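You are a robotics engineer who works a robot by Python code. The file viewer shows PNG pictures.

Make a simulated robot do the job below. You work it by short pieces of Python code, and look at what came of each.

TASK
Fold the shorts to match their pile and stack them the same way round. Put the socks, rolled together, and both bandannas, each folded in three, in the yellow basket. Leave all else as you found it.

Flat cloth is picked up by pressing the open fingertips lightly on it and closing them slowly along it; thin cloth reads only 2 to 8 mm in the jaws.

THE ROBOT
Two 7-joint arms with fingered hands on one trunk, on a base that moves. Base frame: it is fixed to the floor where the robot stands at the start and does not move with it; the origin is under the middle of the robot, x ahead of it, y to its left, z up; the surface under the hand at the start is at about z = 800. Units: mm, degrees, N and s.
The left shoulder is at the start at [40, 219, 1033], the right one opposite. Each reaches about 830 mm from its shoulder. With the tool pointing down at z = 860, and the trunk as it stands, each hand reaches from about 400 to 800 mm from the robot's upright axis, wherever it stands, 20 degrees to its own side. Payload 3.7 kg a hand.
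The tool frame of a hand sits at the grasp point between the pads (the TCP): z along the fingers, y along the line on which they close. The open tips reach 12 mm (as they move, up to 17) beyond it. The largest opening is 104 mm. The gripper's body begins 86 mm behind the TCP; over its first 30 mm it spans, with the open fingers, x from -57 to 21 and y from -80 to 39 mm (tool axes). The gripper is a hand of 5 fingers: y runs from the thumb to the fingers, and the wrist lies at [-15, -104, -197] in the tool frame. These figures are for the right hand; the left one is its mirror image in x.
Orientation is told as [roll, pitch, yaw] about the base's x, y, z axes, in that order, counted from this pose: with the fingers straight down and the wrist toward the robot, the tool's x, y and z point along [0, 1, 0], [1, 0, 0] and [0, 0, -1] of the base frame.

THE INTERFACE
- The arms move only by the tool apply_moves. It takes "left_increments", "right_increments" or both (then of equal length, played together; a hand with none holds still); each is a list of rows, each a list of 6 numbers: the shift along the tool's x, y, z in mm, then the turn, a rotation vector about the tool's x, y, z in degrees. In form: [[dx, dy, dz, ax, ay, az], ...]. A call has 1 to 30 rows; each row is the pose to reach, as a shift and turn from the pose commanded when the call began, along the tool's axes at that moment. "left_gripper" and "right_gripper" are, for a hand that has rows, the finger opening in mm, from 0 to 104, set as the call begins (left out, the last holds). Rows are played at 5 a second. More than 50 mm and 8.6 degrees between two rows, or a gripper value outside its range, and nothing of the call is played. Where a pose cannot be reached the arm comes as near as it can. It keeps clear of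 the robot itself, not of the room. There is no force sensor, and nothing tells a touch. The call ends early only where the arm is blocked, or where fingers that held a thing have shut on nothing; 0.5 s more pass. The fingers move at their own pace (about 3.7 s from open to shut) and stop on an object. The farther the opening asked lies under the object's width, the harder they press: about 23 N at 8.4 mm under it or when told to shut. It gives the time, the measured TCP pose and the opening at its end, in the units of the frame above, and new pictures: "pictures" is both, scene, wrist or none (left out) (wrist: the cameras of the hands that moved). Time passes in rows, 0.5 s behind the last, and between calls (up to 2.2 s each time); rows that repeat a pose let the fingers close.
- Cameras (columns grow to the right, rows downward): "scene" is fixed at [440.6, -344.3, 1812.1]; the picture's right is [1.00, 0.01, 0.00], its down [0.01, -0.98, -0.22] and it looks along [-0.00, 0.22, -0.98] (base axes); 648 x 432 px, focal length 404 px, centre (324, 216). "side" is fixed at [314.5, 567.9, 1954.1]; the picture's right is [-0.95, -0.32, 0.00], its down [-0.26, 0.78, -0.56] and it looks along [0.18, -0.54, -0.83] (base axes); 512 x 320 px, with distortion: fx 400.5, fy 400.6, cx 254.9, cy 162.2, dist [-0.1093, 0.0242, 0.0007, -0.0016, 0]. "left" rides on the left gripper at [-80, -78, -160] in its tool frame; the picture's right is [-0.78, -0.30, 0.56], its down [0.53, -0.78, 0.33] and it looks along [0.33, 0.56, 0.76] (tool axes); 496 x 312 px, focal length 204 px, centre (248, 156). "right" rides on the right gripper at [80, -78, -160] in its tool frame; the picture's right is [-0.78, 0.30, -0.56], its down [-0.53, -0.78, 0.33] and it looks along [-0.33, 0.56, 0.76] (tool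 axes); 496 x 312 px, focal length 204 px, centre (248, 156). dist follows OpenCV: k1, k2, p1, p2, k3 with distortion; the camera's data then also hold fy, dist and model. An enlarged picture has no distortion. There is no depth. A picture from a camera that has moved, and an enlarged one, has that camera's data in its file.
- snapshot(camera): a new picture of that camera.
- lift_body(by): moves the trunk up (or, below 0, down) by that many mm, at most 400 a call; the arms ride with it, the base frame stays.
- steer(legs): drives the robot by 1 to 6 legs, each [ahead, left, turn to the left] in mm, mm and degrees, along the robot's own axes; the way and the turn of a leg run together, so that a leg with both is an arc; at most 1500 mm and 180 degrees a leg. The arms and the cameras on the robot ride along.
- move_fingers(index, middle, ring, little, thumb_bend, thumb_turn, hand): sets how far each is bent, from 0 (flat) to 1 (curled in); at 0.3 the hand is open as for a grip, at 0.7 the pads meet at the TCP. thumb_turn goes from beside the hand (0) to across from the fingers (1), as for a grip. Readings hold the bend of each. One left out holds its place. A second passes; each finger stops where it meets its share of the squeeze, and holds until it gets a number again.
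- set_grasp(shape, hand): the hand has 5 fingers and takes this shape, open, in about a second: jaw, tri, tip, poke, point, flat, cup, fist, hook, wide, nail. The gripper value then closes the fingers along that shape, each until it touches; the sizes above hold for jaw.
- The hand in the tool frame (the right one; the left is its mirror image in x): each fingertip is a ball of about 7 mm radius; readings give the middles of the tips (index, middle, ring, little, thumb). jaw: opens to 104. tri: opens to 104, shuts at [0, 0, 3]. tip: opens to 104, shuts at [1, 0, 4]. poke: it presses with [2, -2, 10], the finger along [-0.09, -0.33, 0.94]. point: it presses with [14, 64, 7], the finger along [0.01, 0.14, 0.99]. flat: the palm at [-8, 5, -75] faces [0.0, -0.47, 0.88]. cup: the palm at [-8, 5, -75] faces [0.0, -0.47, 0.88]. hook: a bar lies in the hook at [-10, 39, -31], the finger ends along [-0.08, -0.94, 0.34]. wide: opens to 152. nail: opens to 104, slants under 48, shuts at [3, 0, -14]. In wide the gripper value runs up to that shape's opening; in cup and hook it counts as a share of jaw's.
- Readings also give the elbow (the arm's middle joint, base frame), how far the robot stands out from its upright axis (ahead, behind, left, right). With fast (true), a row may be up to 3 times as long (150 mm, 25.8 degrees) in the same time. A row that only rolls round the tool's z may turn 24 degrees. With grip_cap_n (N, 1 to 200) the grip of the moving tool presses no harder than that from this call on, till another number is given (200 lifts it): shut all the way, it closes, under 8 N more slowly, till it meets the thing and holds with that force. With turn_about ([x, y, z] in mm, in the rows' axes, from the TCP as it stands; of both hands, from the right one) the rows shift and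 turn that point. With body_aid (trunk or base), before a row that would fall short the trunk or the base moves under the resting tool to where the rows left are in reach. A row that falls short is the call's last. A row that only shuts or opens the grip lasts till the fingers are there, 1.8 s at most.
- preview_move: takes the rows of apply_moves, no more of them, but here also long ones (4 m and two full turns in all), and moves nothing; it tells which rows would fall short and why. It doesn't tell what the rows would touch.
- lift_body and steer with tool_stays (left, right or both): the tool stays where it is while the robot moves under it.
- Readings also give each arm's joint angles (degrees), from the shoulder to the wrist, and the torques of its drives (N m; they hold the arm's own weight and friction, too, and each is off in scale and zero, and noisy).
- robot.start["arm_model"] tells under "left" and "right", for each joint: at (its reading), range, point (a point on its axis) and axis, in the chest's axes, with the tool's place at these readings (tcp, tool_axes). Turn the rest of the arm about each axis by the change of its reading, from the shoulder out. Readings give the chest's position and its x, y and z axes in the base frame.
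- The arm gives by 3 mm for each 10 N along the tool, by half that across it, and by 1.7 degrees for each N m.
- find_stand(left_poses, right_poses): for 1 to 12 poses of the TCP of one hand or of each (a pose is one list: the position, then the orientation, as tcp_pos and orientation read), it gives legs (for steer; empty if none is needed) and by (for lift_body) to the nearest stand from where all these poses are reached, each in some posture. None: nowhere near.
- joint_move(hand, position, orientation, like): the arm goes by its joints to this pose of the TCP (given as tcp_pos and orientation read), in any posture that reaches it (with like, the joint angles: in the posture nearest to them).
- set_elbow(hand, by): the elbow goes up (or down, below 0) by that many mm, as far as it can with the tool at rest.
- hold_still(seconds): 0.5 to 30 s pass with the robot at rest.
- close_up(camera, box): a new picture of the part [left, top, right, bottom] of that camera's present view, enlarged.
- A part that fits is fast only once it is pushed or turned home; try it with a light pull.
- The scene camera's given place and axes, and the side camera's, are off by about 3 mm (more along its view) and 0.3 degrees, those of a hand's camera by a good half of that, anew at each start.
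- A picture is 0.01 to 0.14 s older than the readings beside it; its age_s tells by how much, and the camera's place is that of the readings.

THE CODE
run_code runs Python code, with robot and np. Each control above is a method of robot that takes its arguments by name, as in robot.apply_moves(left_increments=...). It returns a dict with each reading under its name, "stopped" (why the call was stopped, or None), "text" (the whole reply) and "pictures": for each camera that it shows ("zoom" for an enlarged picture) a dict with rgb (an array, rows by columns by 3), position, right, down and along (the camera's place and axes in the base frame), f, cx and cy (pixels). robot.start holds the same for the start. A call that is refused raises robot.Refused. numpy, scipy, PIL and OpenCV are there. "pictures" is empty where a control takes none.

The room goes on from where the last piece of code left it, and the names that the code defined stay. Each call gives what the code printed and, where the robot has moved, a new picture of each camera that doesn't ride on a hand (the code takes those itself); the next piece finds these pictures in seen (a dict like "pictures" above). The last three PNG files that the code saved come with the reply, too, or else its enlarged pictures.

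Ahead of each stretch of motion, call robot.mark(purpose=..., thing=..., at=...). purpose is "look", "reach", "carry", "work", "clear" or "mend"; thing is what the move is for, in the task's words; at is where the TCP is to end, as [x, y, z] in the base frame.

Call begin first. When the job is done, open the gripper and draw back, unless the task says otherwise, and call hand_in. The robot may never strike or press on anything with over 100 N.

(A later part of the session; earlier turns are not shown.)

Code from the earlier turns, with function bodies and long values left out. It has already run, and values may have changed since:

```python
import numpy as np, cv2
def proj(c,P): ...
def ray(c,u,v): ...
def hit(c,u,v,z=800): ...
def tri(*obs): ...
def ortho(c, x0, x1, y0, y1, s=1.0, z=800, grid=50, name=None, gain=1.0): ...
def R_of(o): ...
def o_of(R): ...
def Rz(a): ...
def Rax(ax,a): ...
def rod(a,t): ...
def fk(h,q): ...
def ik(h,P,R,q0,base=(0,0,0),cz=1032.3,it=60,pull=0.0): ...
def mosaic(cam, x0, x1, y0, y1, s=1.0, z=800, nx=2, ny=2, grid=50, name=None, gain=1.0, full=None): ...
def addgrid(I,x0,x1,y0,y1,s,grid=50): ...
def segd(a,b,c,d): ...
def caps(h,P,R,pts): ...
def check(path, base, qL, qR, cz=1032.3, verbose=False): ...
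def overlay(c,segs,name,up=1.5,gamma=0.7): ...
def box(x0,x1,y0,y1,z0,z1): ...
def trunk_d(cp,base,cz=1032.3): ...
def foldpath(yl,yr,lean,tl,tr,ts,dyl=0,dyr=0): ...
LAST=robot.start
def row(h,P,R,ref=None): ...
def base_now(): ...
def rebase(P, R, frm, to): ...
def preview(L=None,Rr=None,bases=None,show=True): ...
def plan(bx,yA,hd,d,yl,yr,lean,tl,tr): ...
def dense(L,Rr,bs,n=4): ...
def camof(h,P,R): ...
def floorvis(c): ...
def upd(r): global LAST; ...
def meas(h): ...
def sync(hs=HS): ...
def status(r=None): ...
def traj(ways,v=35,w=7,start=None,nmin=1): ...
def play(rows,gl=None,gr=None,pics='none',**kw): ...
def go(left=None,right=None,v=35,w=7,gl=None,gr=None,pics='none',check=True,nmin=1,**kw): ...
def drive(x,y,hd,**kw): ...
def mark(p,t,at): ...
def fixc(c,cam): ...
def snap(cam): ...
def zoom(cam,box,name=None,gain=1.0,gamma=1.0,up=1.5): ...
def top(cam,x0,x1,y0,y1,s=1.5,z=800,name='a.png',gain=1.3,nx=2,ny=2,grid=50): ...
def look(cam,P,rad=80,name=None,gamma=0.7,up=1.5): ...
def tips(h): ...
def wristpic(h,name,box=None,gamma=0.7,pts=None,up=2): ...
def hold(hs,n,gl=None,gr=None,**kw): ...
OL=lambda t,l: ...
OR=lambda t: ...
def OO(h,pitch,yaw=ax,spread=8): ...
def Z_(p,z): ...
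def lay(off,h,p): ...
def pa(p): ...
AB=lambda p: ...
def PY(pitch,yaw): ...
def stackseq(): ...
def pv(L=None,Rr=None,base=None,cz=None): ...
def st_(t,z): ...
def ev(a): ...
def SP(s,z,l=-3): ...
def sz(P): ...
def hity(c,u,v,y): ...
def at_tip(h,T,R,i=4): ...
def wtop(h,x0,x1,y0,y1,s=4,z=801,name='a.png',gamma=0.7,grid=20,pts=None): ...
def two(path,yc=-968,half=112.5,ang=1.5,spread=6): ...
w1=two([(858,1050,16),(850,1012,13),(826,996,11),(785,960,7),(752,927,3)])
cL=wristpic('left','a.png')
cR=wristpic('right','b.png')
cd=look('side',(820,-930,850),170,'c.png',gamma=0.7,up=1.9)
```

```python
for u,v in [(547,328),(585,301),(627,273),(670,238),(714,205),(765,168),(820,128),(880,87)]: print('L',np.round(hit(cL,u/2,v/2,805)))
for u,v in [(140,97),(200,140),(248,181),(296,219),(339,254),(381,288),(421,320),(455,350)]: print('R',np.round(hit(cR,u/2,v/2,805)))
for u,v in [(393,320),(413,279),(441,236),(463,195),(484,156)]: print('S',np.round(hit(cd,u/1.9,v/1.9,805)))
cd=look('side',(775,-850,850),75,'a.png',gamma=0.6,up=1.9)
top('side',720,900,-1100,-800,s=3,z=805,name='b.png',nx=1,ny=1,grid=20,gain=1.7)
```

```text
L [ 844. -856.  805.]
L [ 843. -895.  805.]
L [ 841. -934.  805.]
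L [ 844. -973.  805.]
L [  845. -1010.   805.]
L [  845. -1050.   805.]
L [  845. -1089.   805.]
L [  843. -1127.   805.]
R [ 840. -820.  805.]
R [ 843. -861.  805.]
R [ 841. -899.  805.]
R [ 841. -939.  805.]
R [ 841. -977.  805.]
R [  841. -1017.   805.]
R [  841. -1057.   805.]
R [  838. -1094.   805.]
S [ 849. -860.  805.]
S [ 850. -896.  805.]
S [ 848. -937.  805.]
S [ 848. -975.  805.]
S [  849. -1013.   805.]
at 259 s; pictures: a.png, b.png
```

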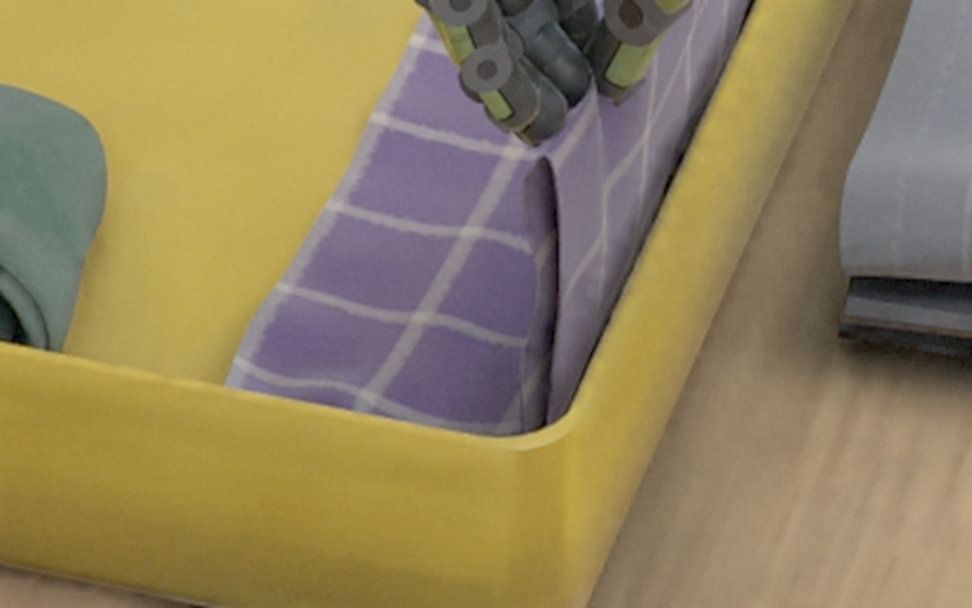

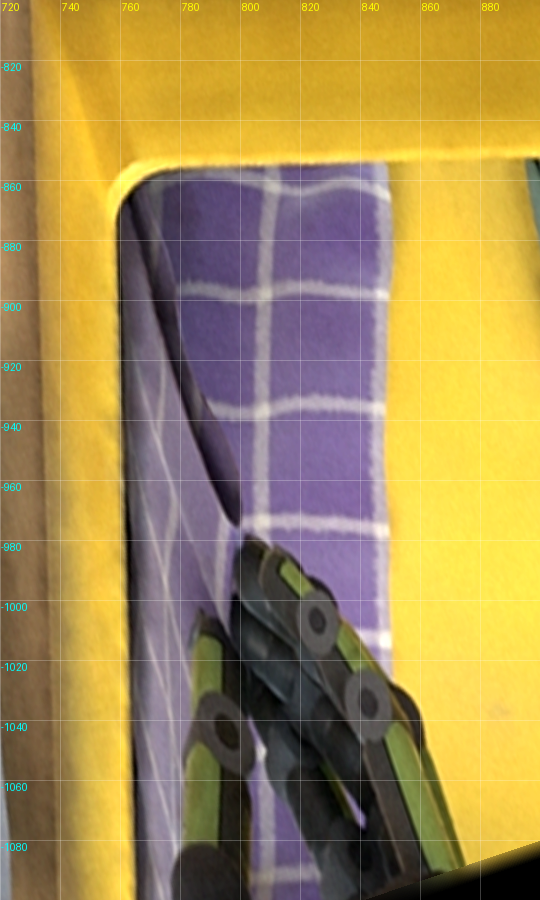

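```python
w2=two([(760,916,2),(785,899,0),(820,867,-4),(844,840,-8),(854,827,-10)],ang=0.8)
mark('work','purple bandanna',w2['left'][-1][0])
r=go(**w2,v=[8,12,13,12,8])
status()
cL=wristpic('left','a.png'); cR=wristpic('right','b.png')
cd=look('side',(810,-900,830),110,'c.png',gamma=0.6,up=1.9)
```

```text
t 262.4 stopped None base [168.1, -942.3, 0.5] chest z 1037.2
  left [852.3, -855.5, 826.3] [-0.2, 10.0, -5.4] w 0.0 cmd-meas [ 0.1 -0.   0.7] q [95, 7, -104, 40, 90, -61, 30] elb [522, -698, 1060]
  right [855.5, -1080.3, 826.6] [0.0, 10.0, 6.9] w 0.0 cmd-meas [ 0.1 -0.2  0.4] q [86, 17, -79, 46, 70, -70, 24] elb [522, -1230, 1022]
at 262 s; pictures: scene, side, a.png, b.png, c.png
```

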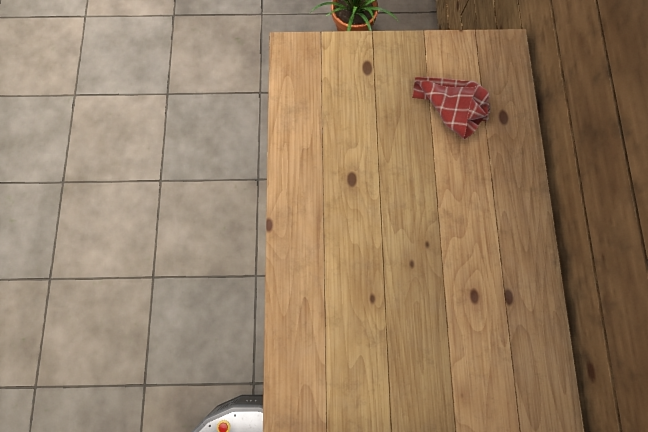

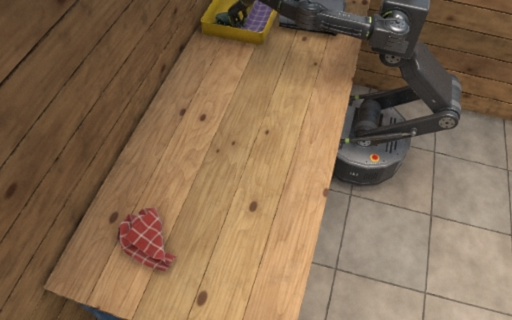

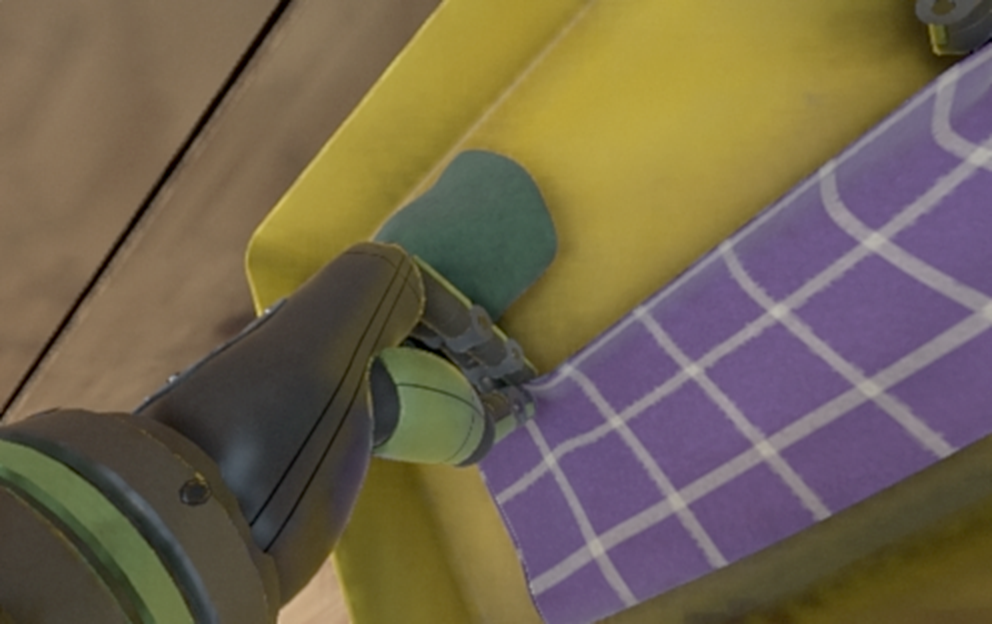

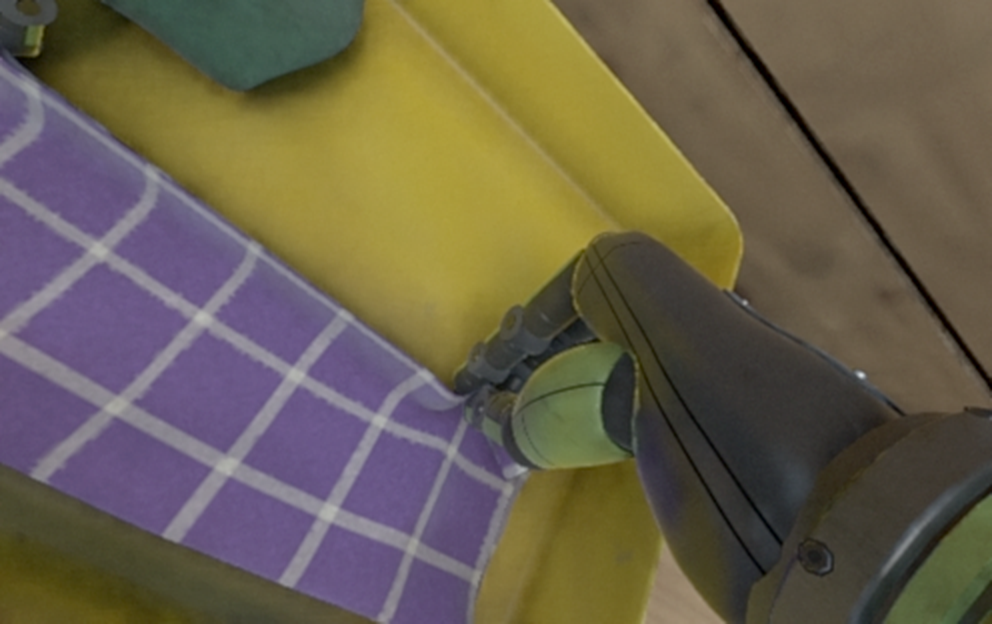

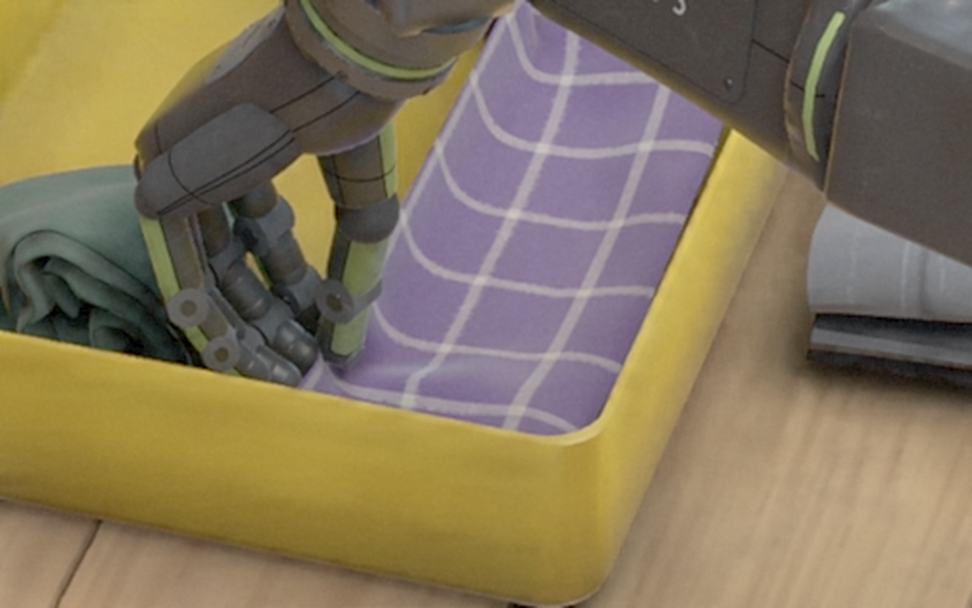

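```python
cd2=cd
for nm,l_,r_,s_ in [('#4 L3',(693,372),(100,250),(487,283)),('#4 L4',(778,312),(205,317),(513,215)),('#5 L3',(770,453),(5,343),(580,292)),('#5 L4',(872,391),(117,408),(617,221)),('#3 L3',(645,315),(150,172),(403,222))]:
    P,e=tri((cL,l_[0]/2,l_[1]/2),(cR,r_[0]/2,r_[1]/2),(cd,s_[0]/1.9,s_[1]/1.9)); print(nm,np.round(P),np.round(e,1))
wtop('left',730,910,-1000,-780,s=3.5,z=810,name='a.png')
wtop('right',730,910,-1160,-940,s=3.5,z=810,name='b.png')
```

```text
#4 L3 [ 815. -929.  806.] [1.7 3.9 3.7]
#4 L4 [ 818. -969.  806.] [2.2 5.  5.2]
#5 L3 [ 778. -933.  809.] [3.1 6.5 7.1]
#5 L4 [ 779. -971.  812.] [2.1 6.  5.4]
#3 L3 [ 844. -927.  825.] [2.4 3.2 5.5]
at 262 s; pictures: a.png, b.png
```

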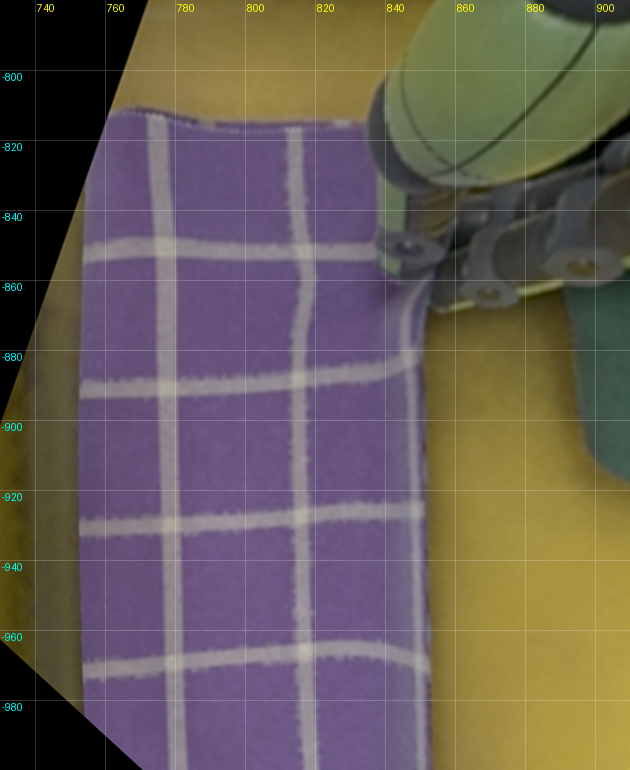

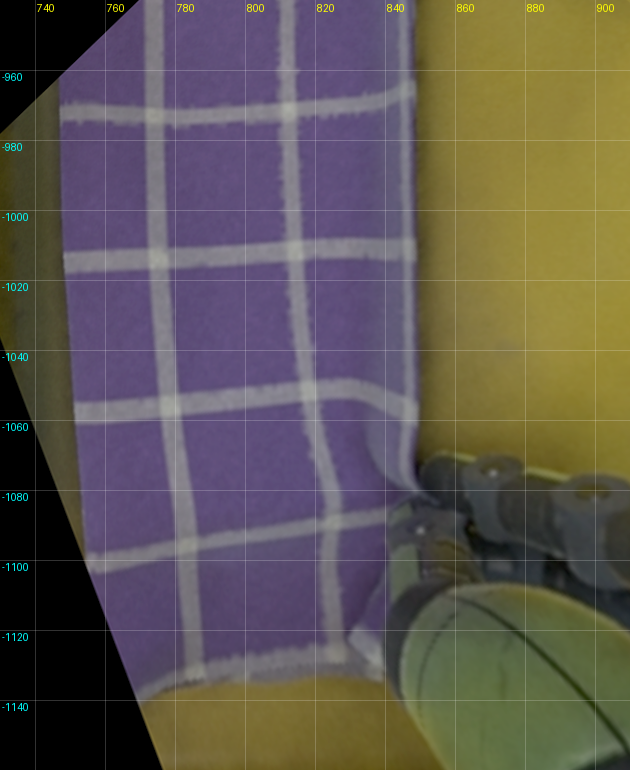

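```python
mark('clear','purple bandanna',(790,-850,950))
r=hold(['left','right'],1,gl=18,gr=18)
status()
w3=two([(856,842,-8),(850,885,-3),(800,950,3)],ang=0.8)
r=go(**w3,v=[8,20,35])
status()
cL=wristpic('left','a.png'); cR=wristpic('right','b.png')
cd=look('side',(810,-930,830),130,'c.png',gamma=0.6,up=1.9)
```

```text
t 263.4 stopped None base [168.1, -942.3, 0.5] chest z 1037.2
  left [852.6, -855.1, 826.5] [-0.2, 9.9, -5.3] w 17.2 cmd-meas [-0.2 -0.4  0.5] q [95, 7, -104, 40, 90, -61, 30] elb [522, -697, 1060]
  right [855.6, -1080.5, 826.5] [0.0, 10.0, 6.9] w 19.6 cmd-meas [-0.   0.   0.5] q [86, 17, -79, 46, 70, -70, 24] elb [522, -1230, 1022]
t 265.7 stopped None base [168.0, -942.3, 0.5] chest z 1038.0
  left [798.7, -855.5, 950.0] [0.2, -2.8, -5.1] w 16.9 cmd-meas [-0.3 -0.   0. ] q [112, 23, -106, 78, 80, -62, 55] elb [485, -615, 1147]
  right [801.4, -1080.5, 950.0] [0.1, -3.1, 6.6] w 19.1 cmd-meas [0.2 0.  0. ] q [94, 33, -77, 82, 64, -76, 43] elb [490, -1312, 1063]
at 266 s; pictures: scene, side, a.png, b.png, c.png
```

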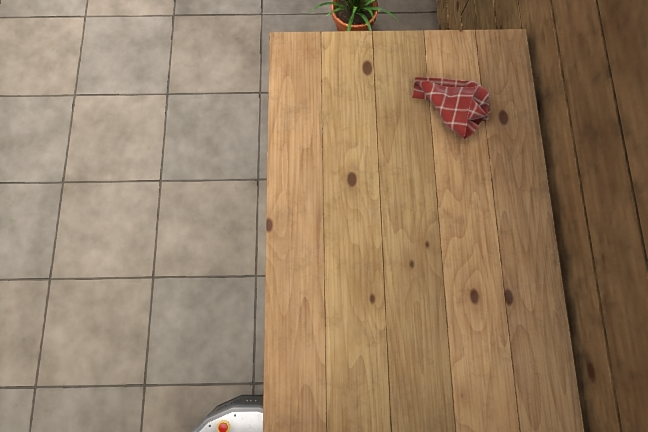

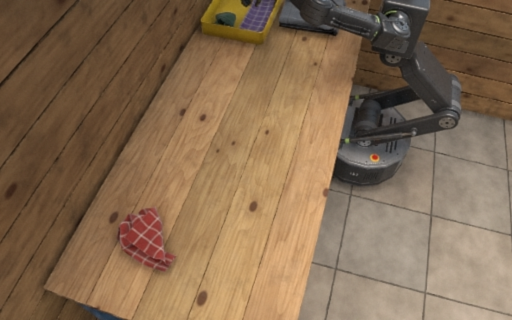

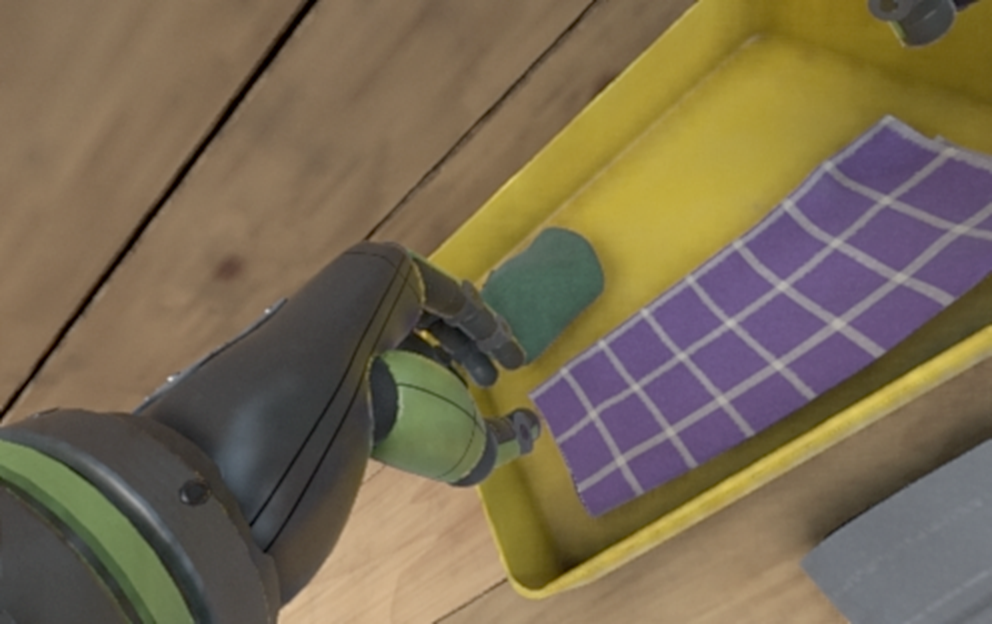

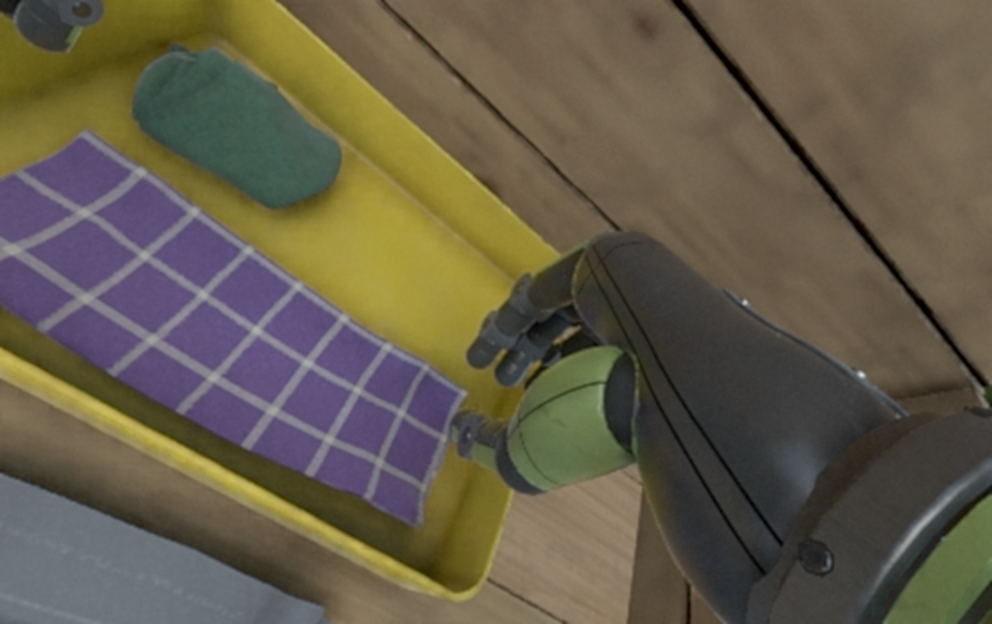

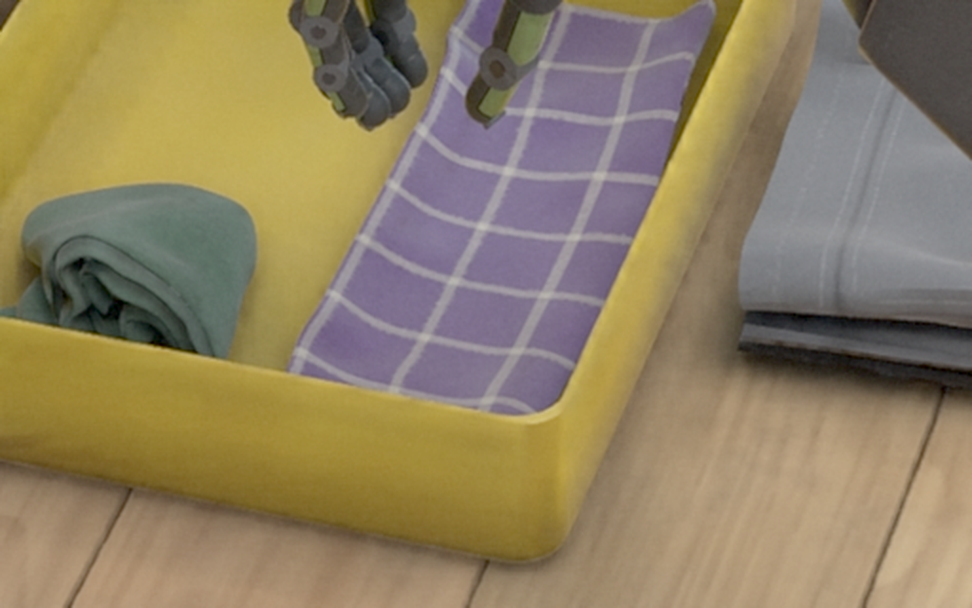

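```python
wtop('left',720,1000,-1170,-770,s=2.2,z=810,name='a.png',grid=50)
cs=look('scene',(785,200,815),115,'b.png',gamma=0.8)
cd=look('side',(785,200,815),115,'c.png',gamma=0.7,up=1.9)
```

```text
at 266 s; pictures: a.png, b.png, c.png
```

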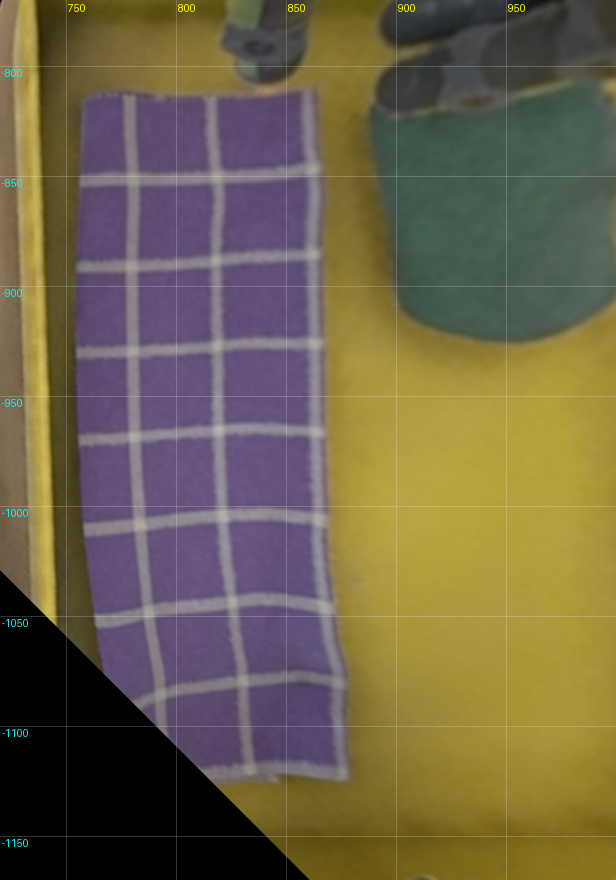

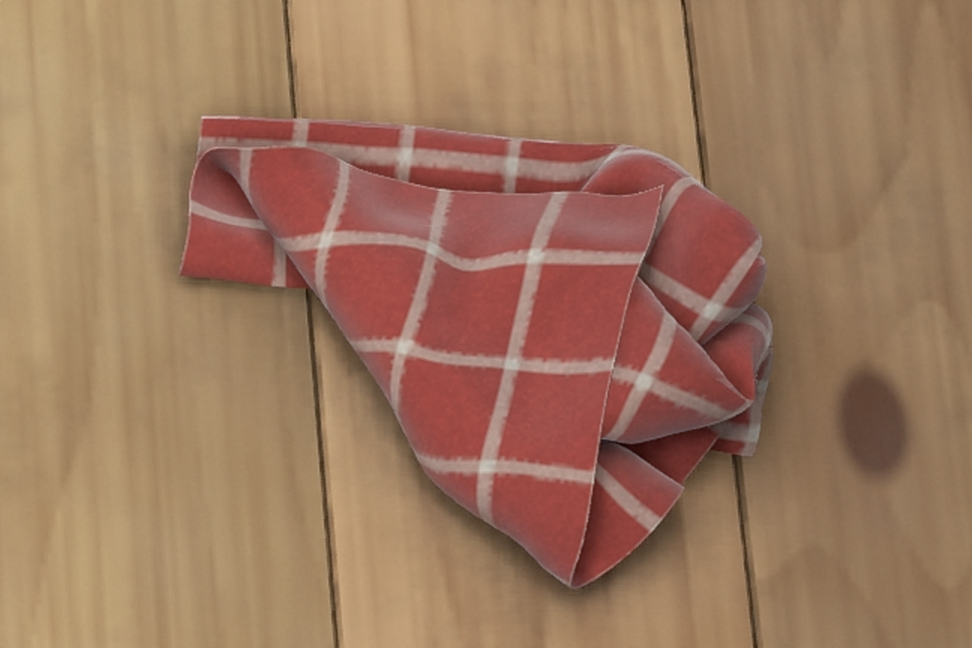

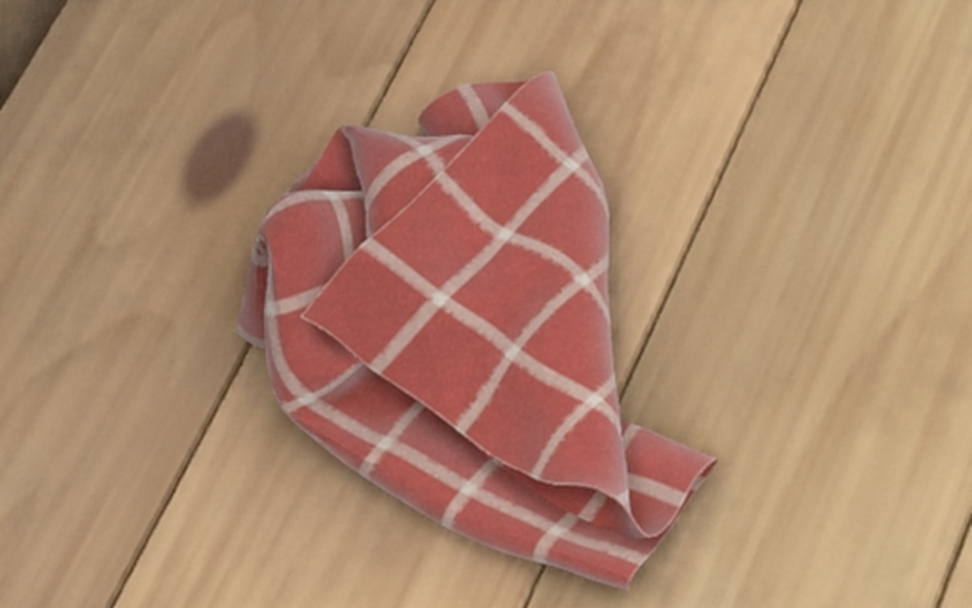

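```python
pairs={'T':((663,186),(303,317)),'eK1':((558,195),(378,370)),'eK2':((444,192),(462,430)),'eK3':((344,163),(538,476)),'eK4':((246,150),(622,497)),
'eM1':((641,260),(368,243)),'eM2':((612,368),(438,175)),'eM3':((594,478),(505,105)),'tipM':((573,587),(551,72)),
'x11':((536,257),(440,300)),'x12':((513,364),(503,235)),'x21':((432,245),(514,352)),'x22':((405,347),(585,279)),'x13':((487,467),(575,163)),'x31':((326,240),(598,402)),
'low1':((513,163),(386,447)),'low2':((407,157),(467,489)),'low3':((620,152),(303,402)),'lump1':((710,313),(338,195)),'lump2':((644,381),(428,148)),'lump3':((686,181),(274,308)),
'c1':((203,117),(630,586)),'c2':((181,274),(717,460)),'pk':((751,400),(345,127))}
for k,(a,b) in pairs.items():
    P,e=tri((cs,a[0]/1.5,a[1]/1.5),(cd,b[0]/1.9,b[1]/1.9)); print(k,np.round(P,1),np.round(e[0],1))
cd3=look('side',(830,255,815),55,'a.png',gamma=0.6,up=1.9)
cd4=look('side',(700,260,810),50,'b.png',gamma=0.6,up=1.9)
cs3=look('scene',(860,200,815),60,'c.png',gamma=0.7)
```

```text
T [840.  238.7 841.8] 0.7
eK1 [809.2 244.2 826.2] 0.4
eK2 [772.6 252.  814. ] 0.7
eK3 [735.6 260.4 818.3] 1.1
eK4 [698.7 260.1 826.8] 0.8
eM1 [827.6 206.  849.4] 0.4
eM2 [818.3 169.1 842.4] 0.2
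eM3 [810.9 130.8 836.5] 0.4
tipM [810.5 101.5 812. ] 0.0
x11 [796.1 214.1 836.4] 0.6
x12 [789.4 178.4 826.6] 0.2
x21 [762.1 222.  829.7] 0.6
x22 [751.5 184.7 825.8] 0.8
x13 [778.2 140.3 824.3] 0.7
x31 [726.2 227.7 822.1] 1.4
low1 [799.1 266.3 809.8] 1.1
low2 [762.6 270.4 806.4] 0.5
low3 [833.  263.6 822. ] 1.4
lump1 [852.  189.5 843.2] 0.9
lump2 [826.1 161.6 847.3] 0.6
lump3 [849.1 239.8 844.3] 1.1
c1 [688.  285.  807.3] 1.5
c2 [680.3 227.2 798.5] 0.9
pk [866.5 160.1 837.2] 0.6
at 266 s; pictures: a.png, b.png, c.png
```

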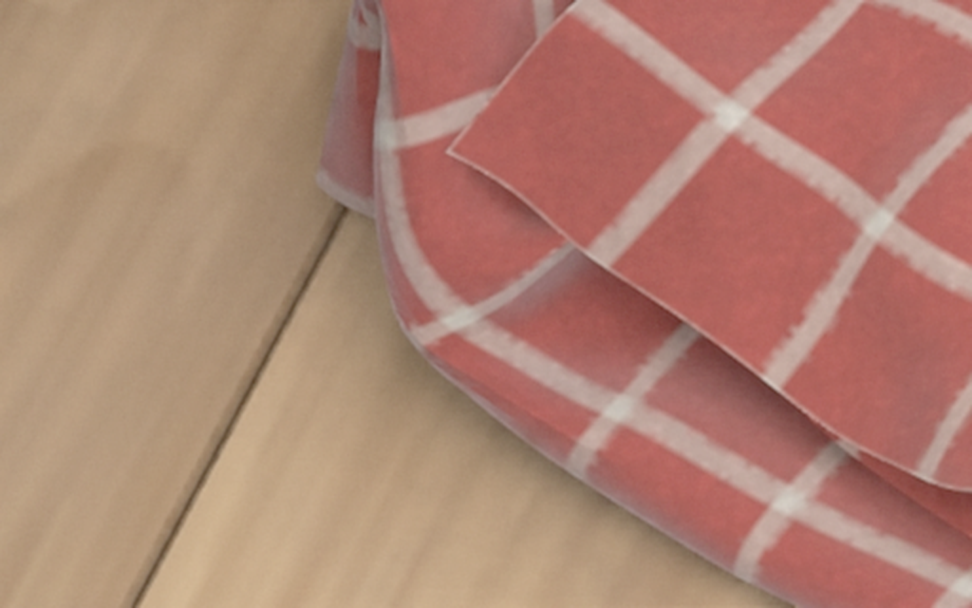

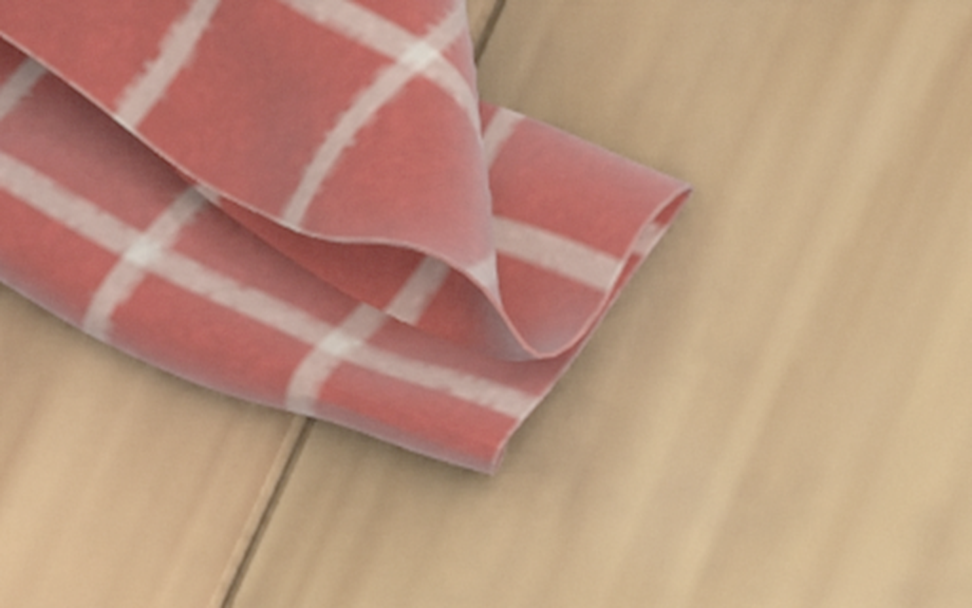

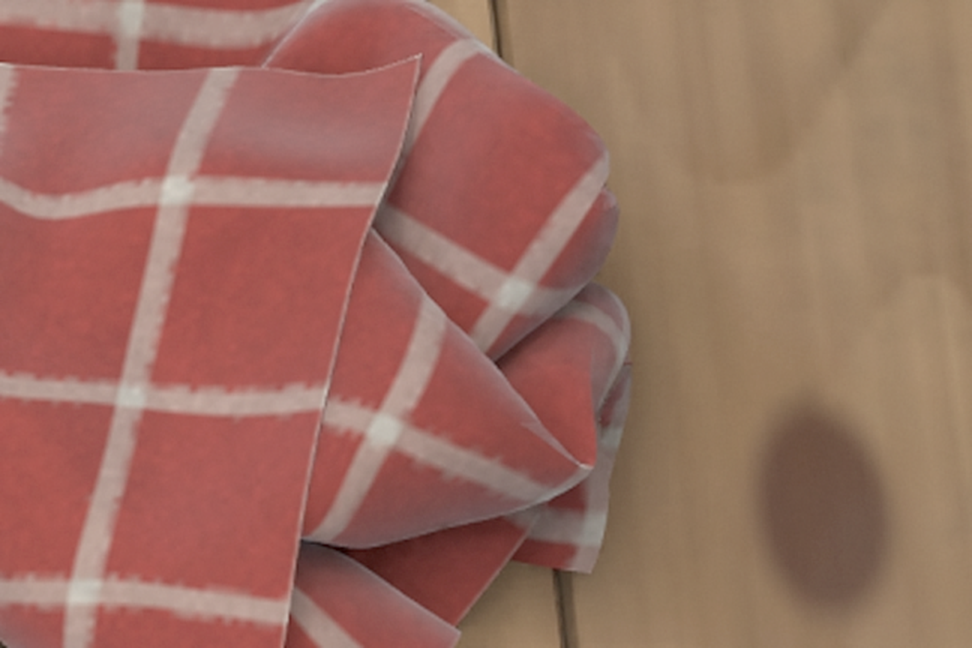

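```python
RL=PY(0,-4)
PL=np.r_[np.array([692.,277.5])+29*ev(-4)[:2],810.]
mark('reach','red bandanna',PL)
drive(130,30,0); status()
r=go(left=[(PL+[-8,-15,85],RL),(PL+[-3,10,45],RL)],right=[(np.array([700,-150,960.]),PY(5,8)),(np.array([680,-170,960.]),PY(5,8))],v=[40,22],gl=42,gr=50)
status()
wtop('left',660,820,200,330,s=5.5,z=805,name='a.png',pts=tips('left')[[0,1,2,4]])
wristpic('left','b.png')
look('side',(720,265,810),70,'c.png',gamma=0.6,up=1.9)
```

```text
t 270.8 stopped None base [124.4, 14.3, 0.8] chest z 1038.7
  left [755.0, 99.7, 949.9] [-0.1, -3.2, -5.5] w 16.9 cmd-meas [0. 0. 0.] q [112, 23, -106, 78, 79, -61, 55] elb [442, 345, 1147]
  right [757.2, -125.3, 949.8] [0.1, -3.1, 6.4] w 19.1 cmd-meas [0. 0. 0.] q [95, 33, -78, 82, 65, -75, 44] elb [444, -356, 1067]
t 272.9 stopped None base [124.4, 14.3, 0.8] chest z 1038.8
  left [717.6, 286.2, 854.9] [-0.2, -0.1, -4.1] w 39.4 cmd-meas [ 0.3 -0.7  0.1] q [107, 50, -112, 92, 75, -52, 44] elb [371, 471, 1095]
  right [679.9, -169.3, 960.4] [-0.1, -5.1, 8.1] w 49.6 cmd-meas [ 0.1 -0.7 -0.4] q [94, 49, -75, 104, 66, -78, 48] elb [393, -426, 1061]
at 273 s; pictures: scene, side, a.png, b.png, c.png
```

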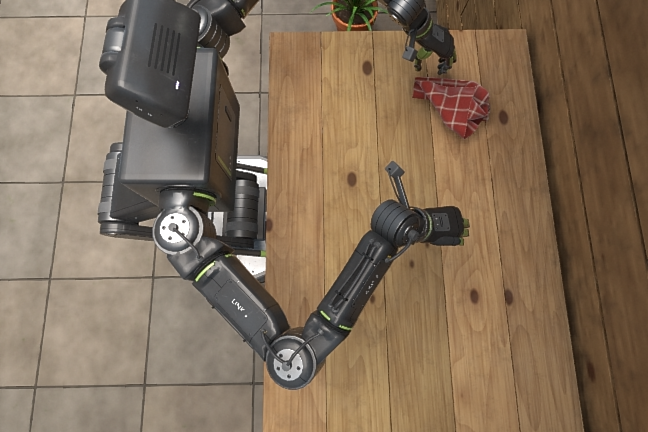

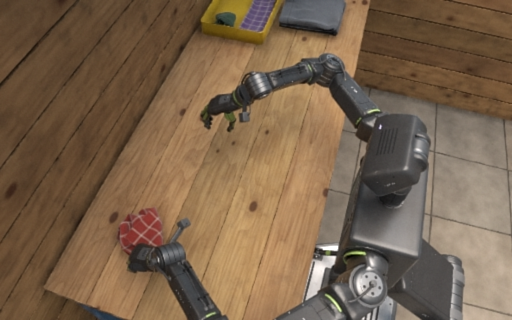

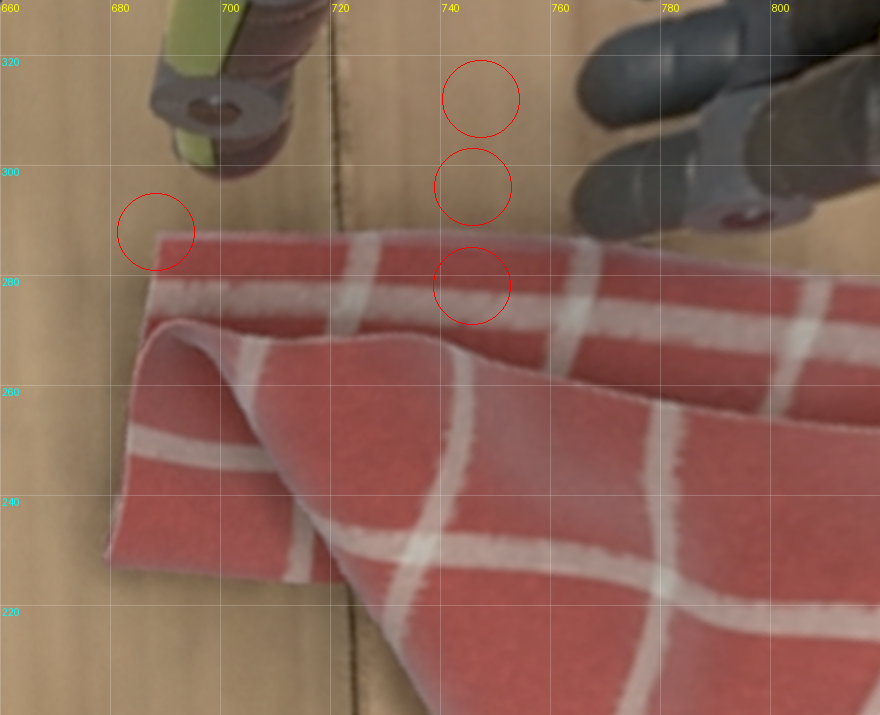

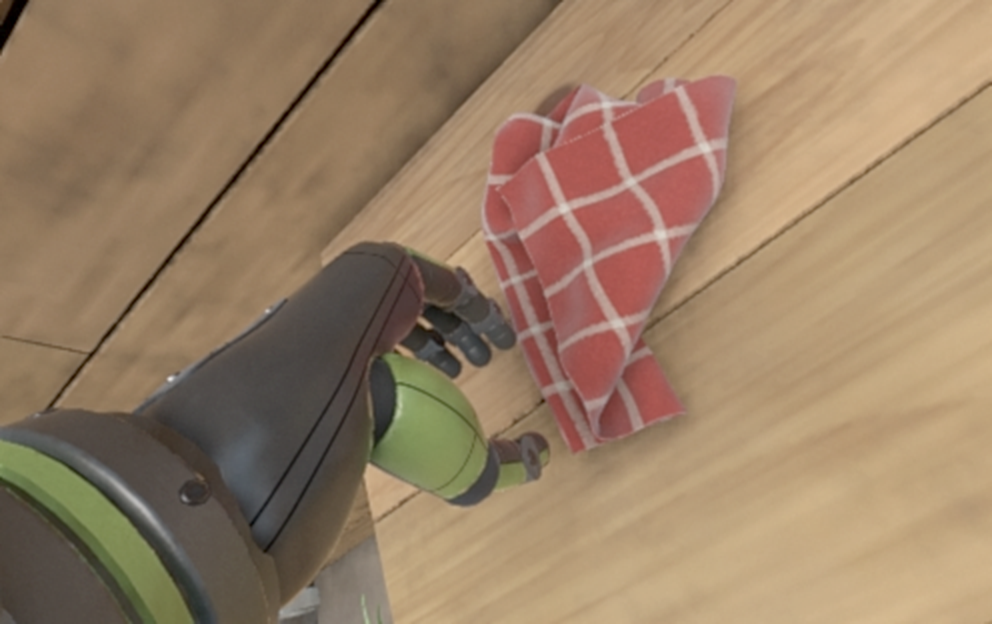

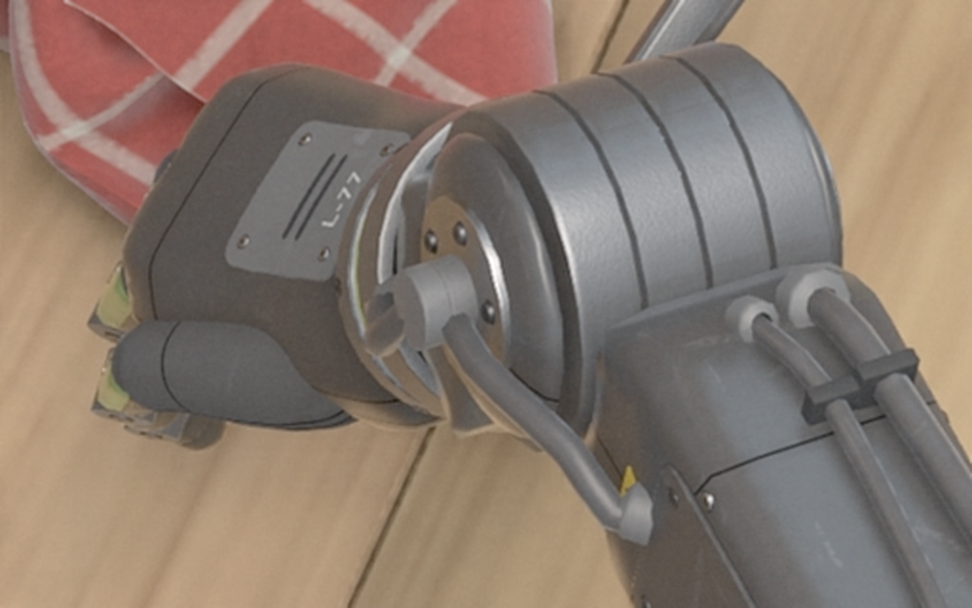

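```python
RL=PY(0,-1)
PL=np.array([723,278.5,811.])
r=go(left=[(PL+[0,3,16],RL),(PL+[0,0,6],RL),(PL,RL)],v=[16,9,5],gl=43)
status(); print(np.round(tips('left'),1))
wristpic('left','a.png',box=[190,110,350,240],up=2)
```

```text
t 274.4 stopped None base [124.4, 14.3, 0.8] chest z 1038.8
  left [723.7, 279.0, 814.1] [-0.2, -0.2, -1.0] w 42.0 cmd-meas [-0.7 -0.5 -3.1] q [102, 48, -113, 90, 69, -49, 52] elb [384, 462, 1079]
  right [679.6, -169.4, 960.5] [-0.1, -5.0, 8.1] w 49.6 cmd-meas [ 0.4 -0.6 -0.5] q [94, 48, -75, 104, 66, -78, 48] elb [393, -425, 1061]
[[752.3 272.4 810.8]
 [751.6 290.3 810.2]
 [752.2 306.3 814.2]
 [755.8 321.1 825.7]
 [693.6 279.2 811. ]]
at 274 s; pictures: scene, side, a.png
```

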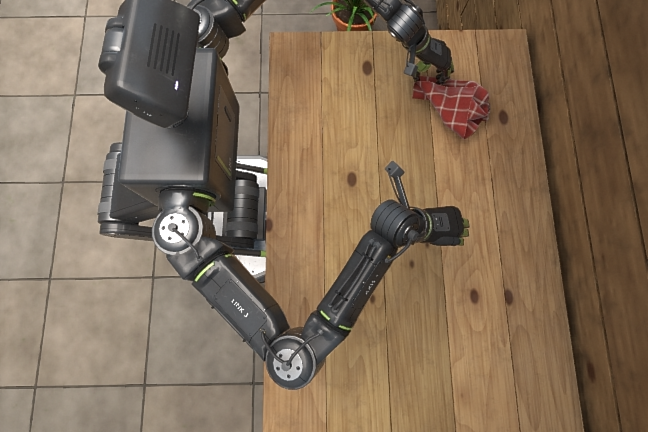

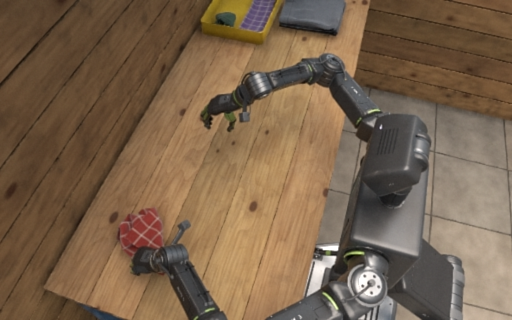

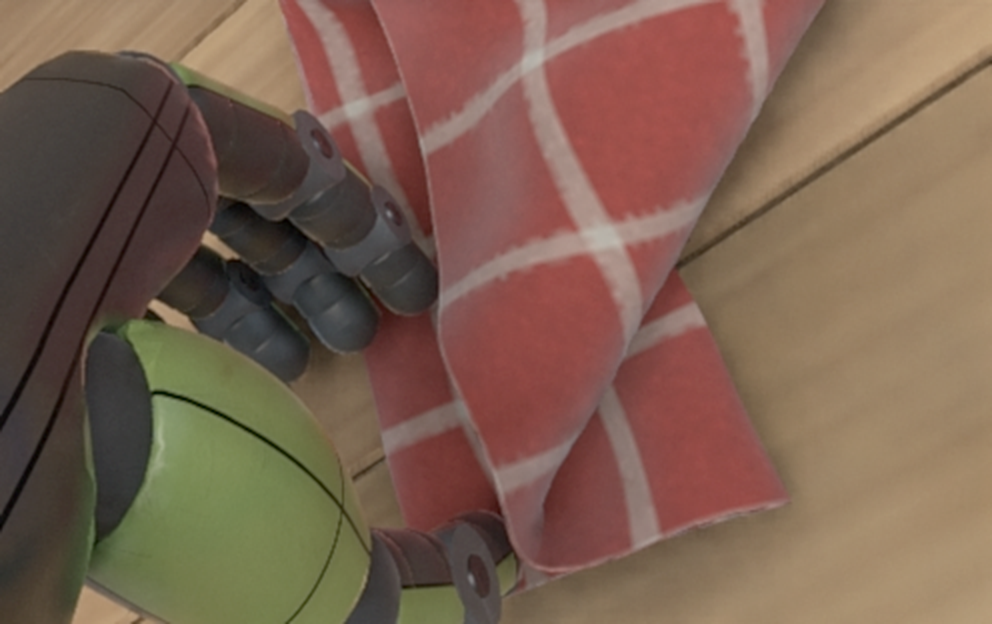

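```python
mark('work','red bandanna',PL+[0,0,45])
r=hold(['left'],1,gl=0)
status(); print(LAST['left_fingertips'])
wristpic('left','a.png',box=[190,110,350,240],up=2)
cs=look('scene',(730,265,815),70,'b.png',gamma=0.7)
```

```text
t 276.9 stopped None base [124.4, 14.3, 0.8] chest z 1038.7
  left [723.2, 278.1, 814.1] [-0.2, -0.1, -1.1] w 0.0 cmd-meas [-0.2  0.4 -3.1] q [102, 48, -113, 90, 69, -49, 52] elb [384, 461, 1079]
  right [679.6, -169.5, 960.4] [-0.1, -5.0, 8.1] w 49.6 cmd-meas [ 0.4 -0.5 -0.4] q [94, 48, -75, 104, 66, -78, 48] elb [393, -425, 1061]
[[-7.1, 2.1, 3.5], [13.5, 1.8, 3.0], [27.7, -0.7, 0.1], [43.1, 2.2, -11.8], [2.2, -8.1, 2.4]]
at 277 s; pictures: scene, side, a.png, b.png
```

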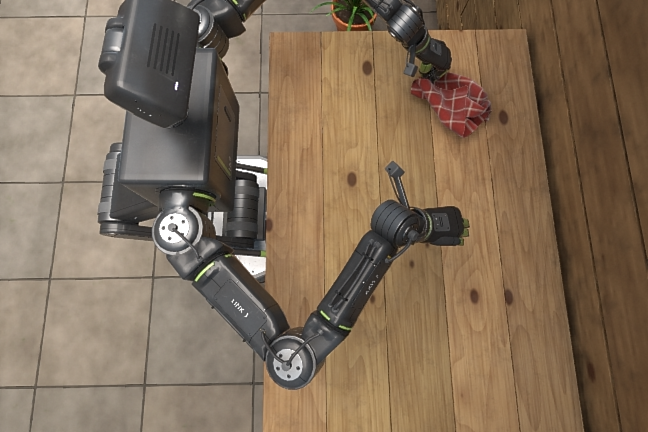

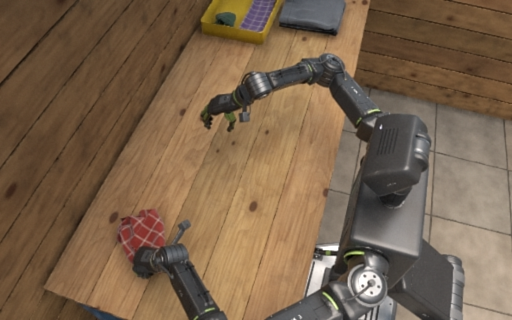

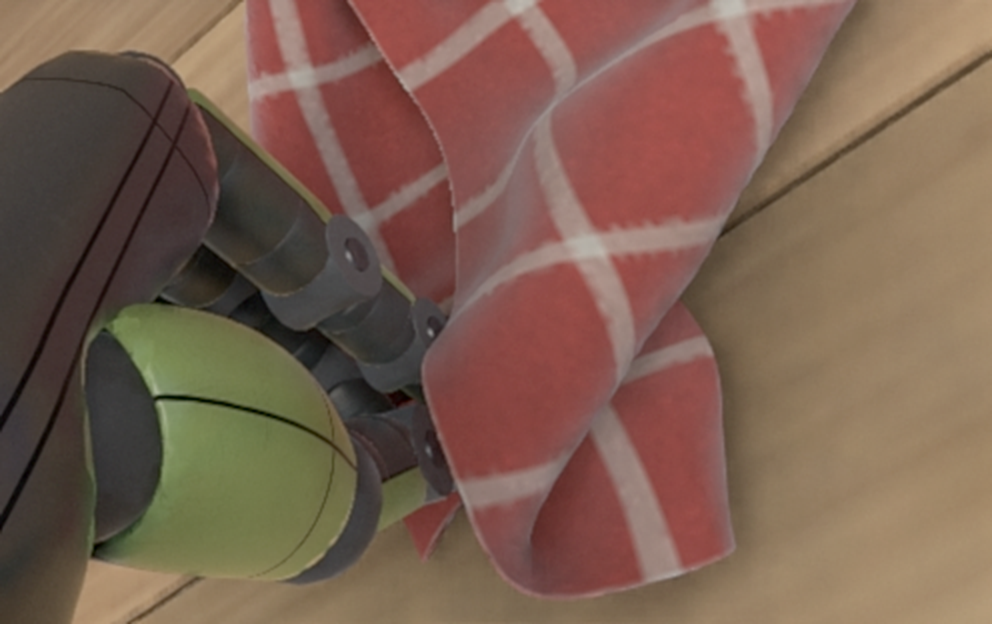

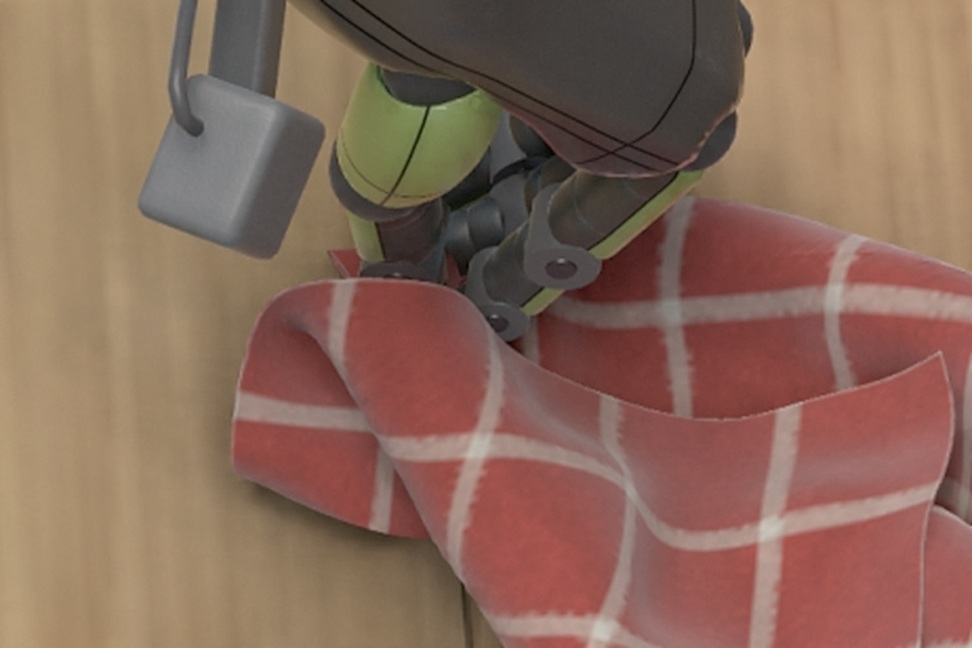

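```python
mark('work','red bandanna',(680,150,1215))
r=go(left=[(PL+[0,4,25],RL),(np.array([712,285,930.]),PY(6,-3))],v=[12,28])
status()
wristpic('left','a.png')
cs=look('scene',(750,230,860),130,'b.png',gamma=0.7)
wristpic('right','c.png')
```

```text
t 279.5 stopped None base [124.4, 14.3, 0.8] chest z 1038.4
  left [712.6, 284.9, 929.8] [0.0, -5.9, -2.9] w 0.0 cmd-meas [-0.6  0.1  0.2] q [114, 53, -109, 97, 74, -56, 47] elb [351, 481, 1117]
  right [679.9, -169.0, 960.2] [-0.1, -5.0, 8.1] w 49.6 cmd-meas [ 0.1 -1.  -0.2] q [94, 48, -75, 104, 66, -78, 48] elb [393, -425, 1061]
at 281 s; pictures: scene, side, a.png, b.png, c.png
```

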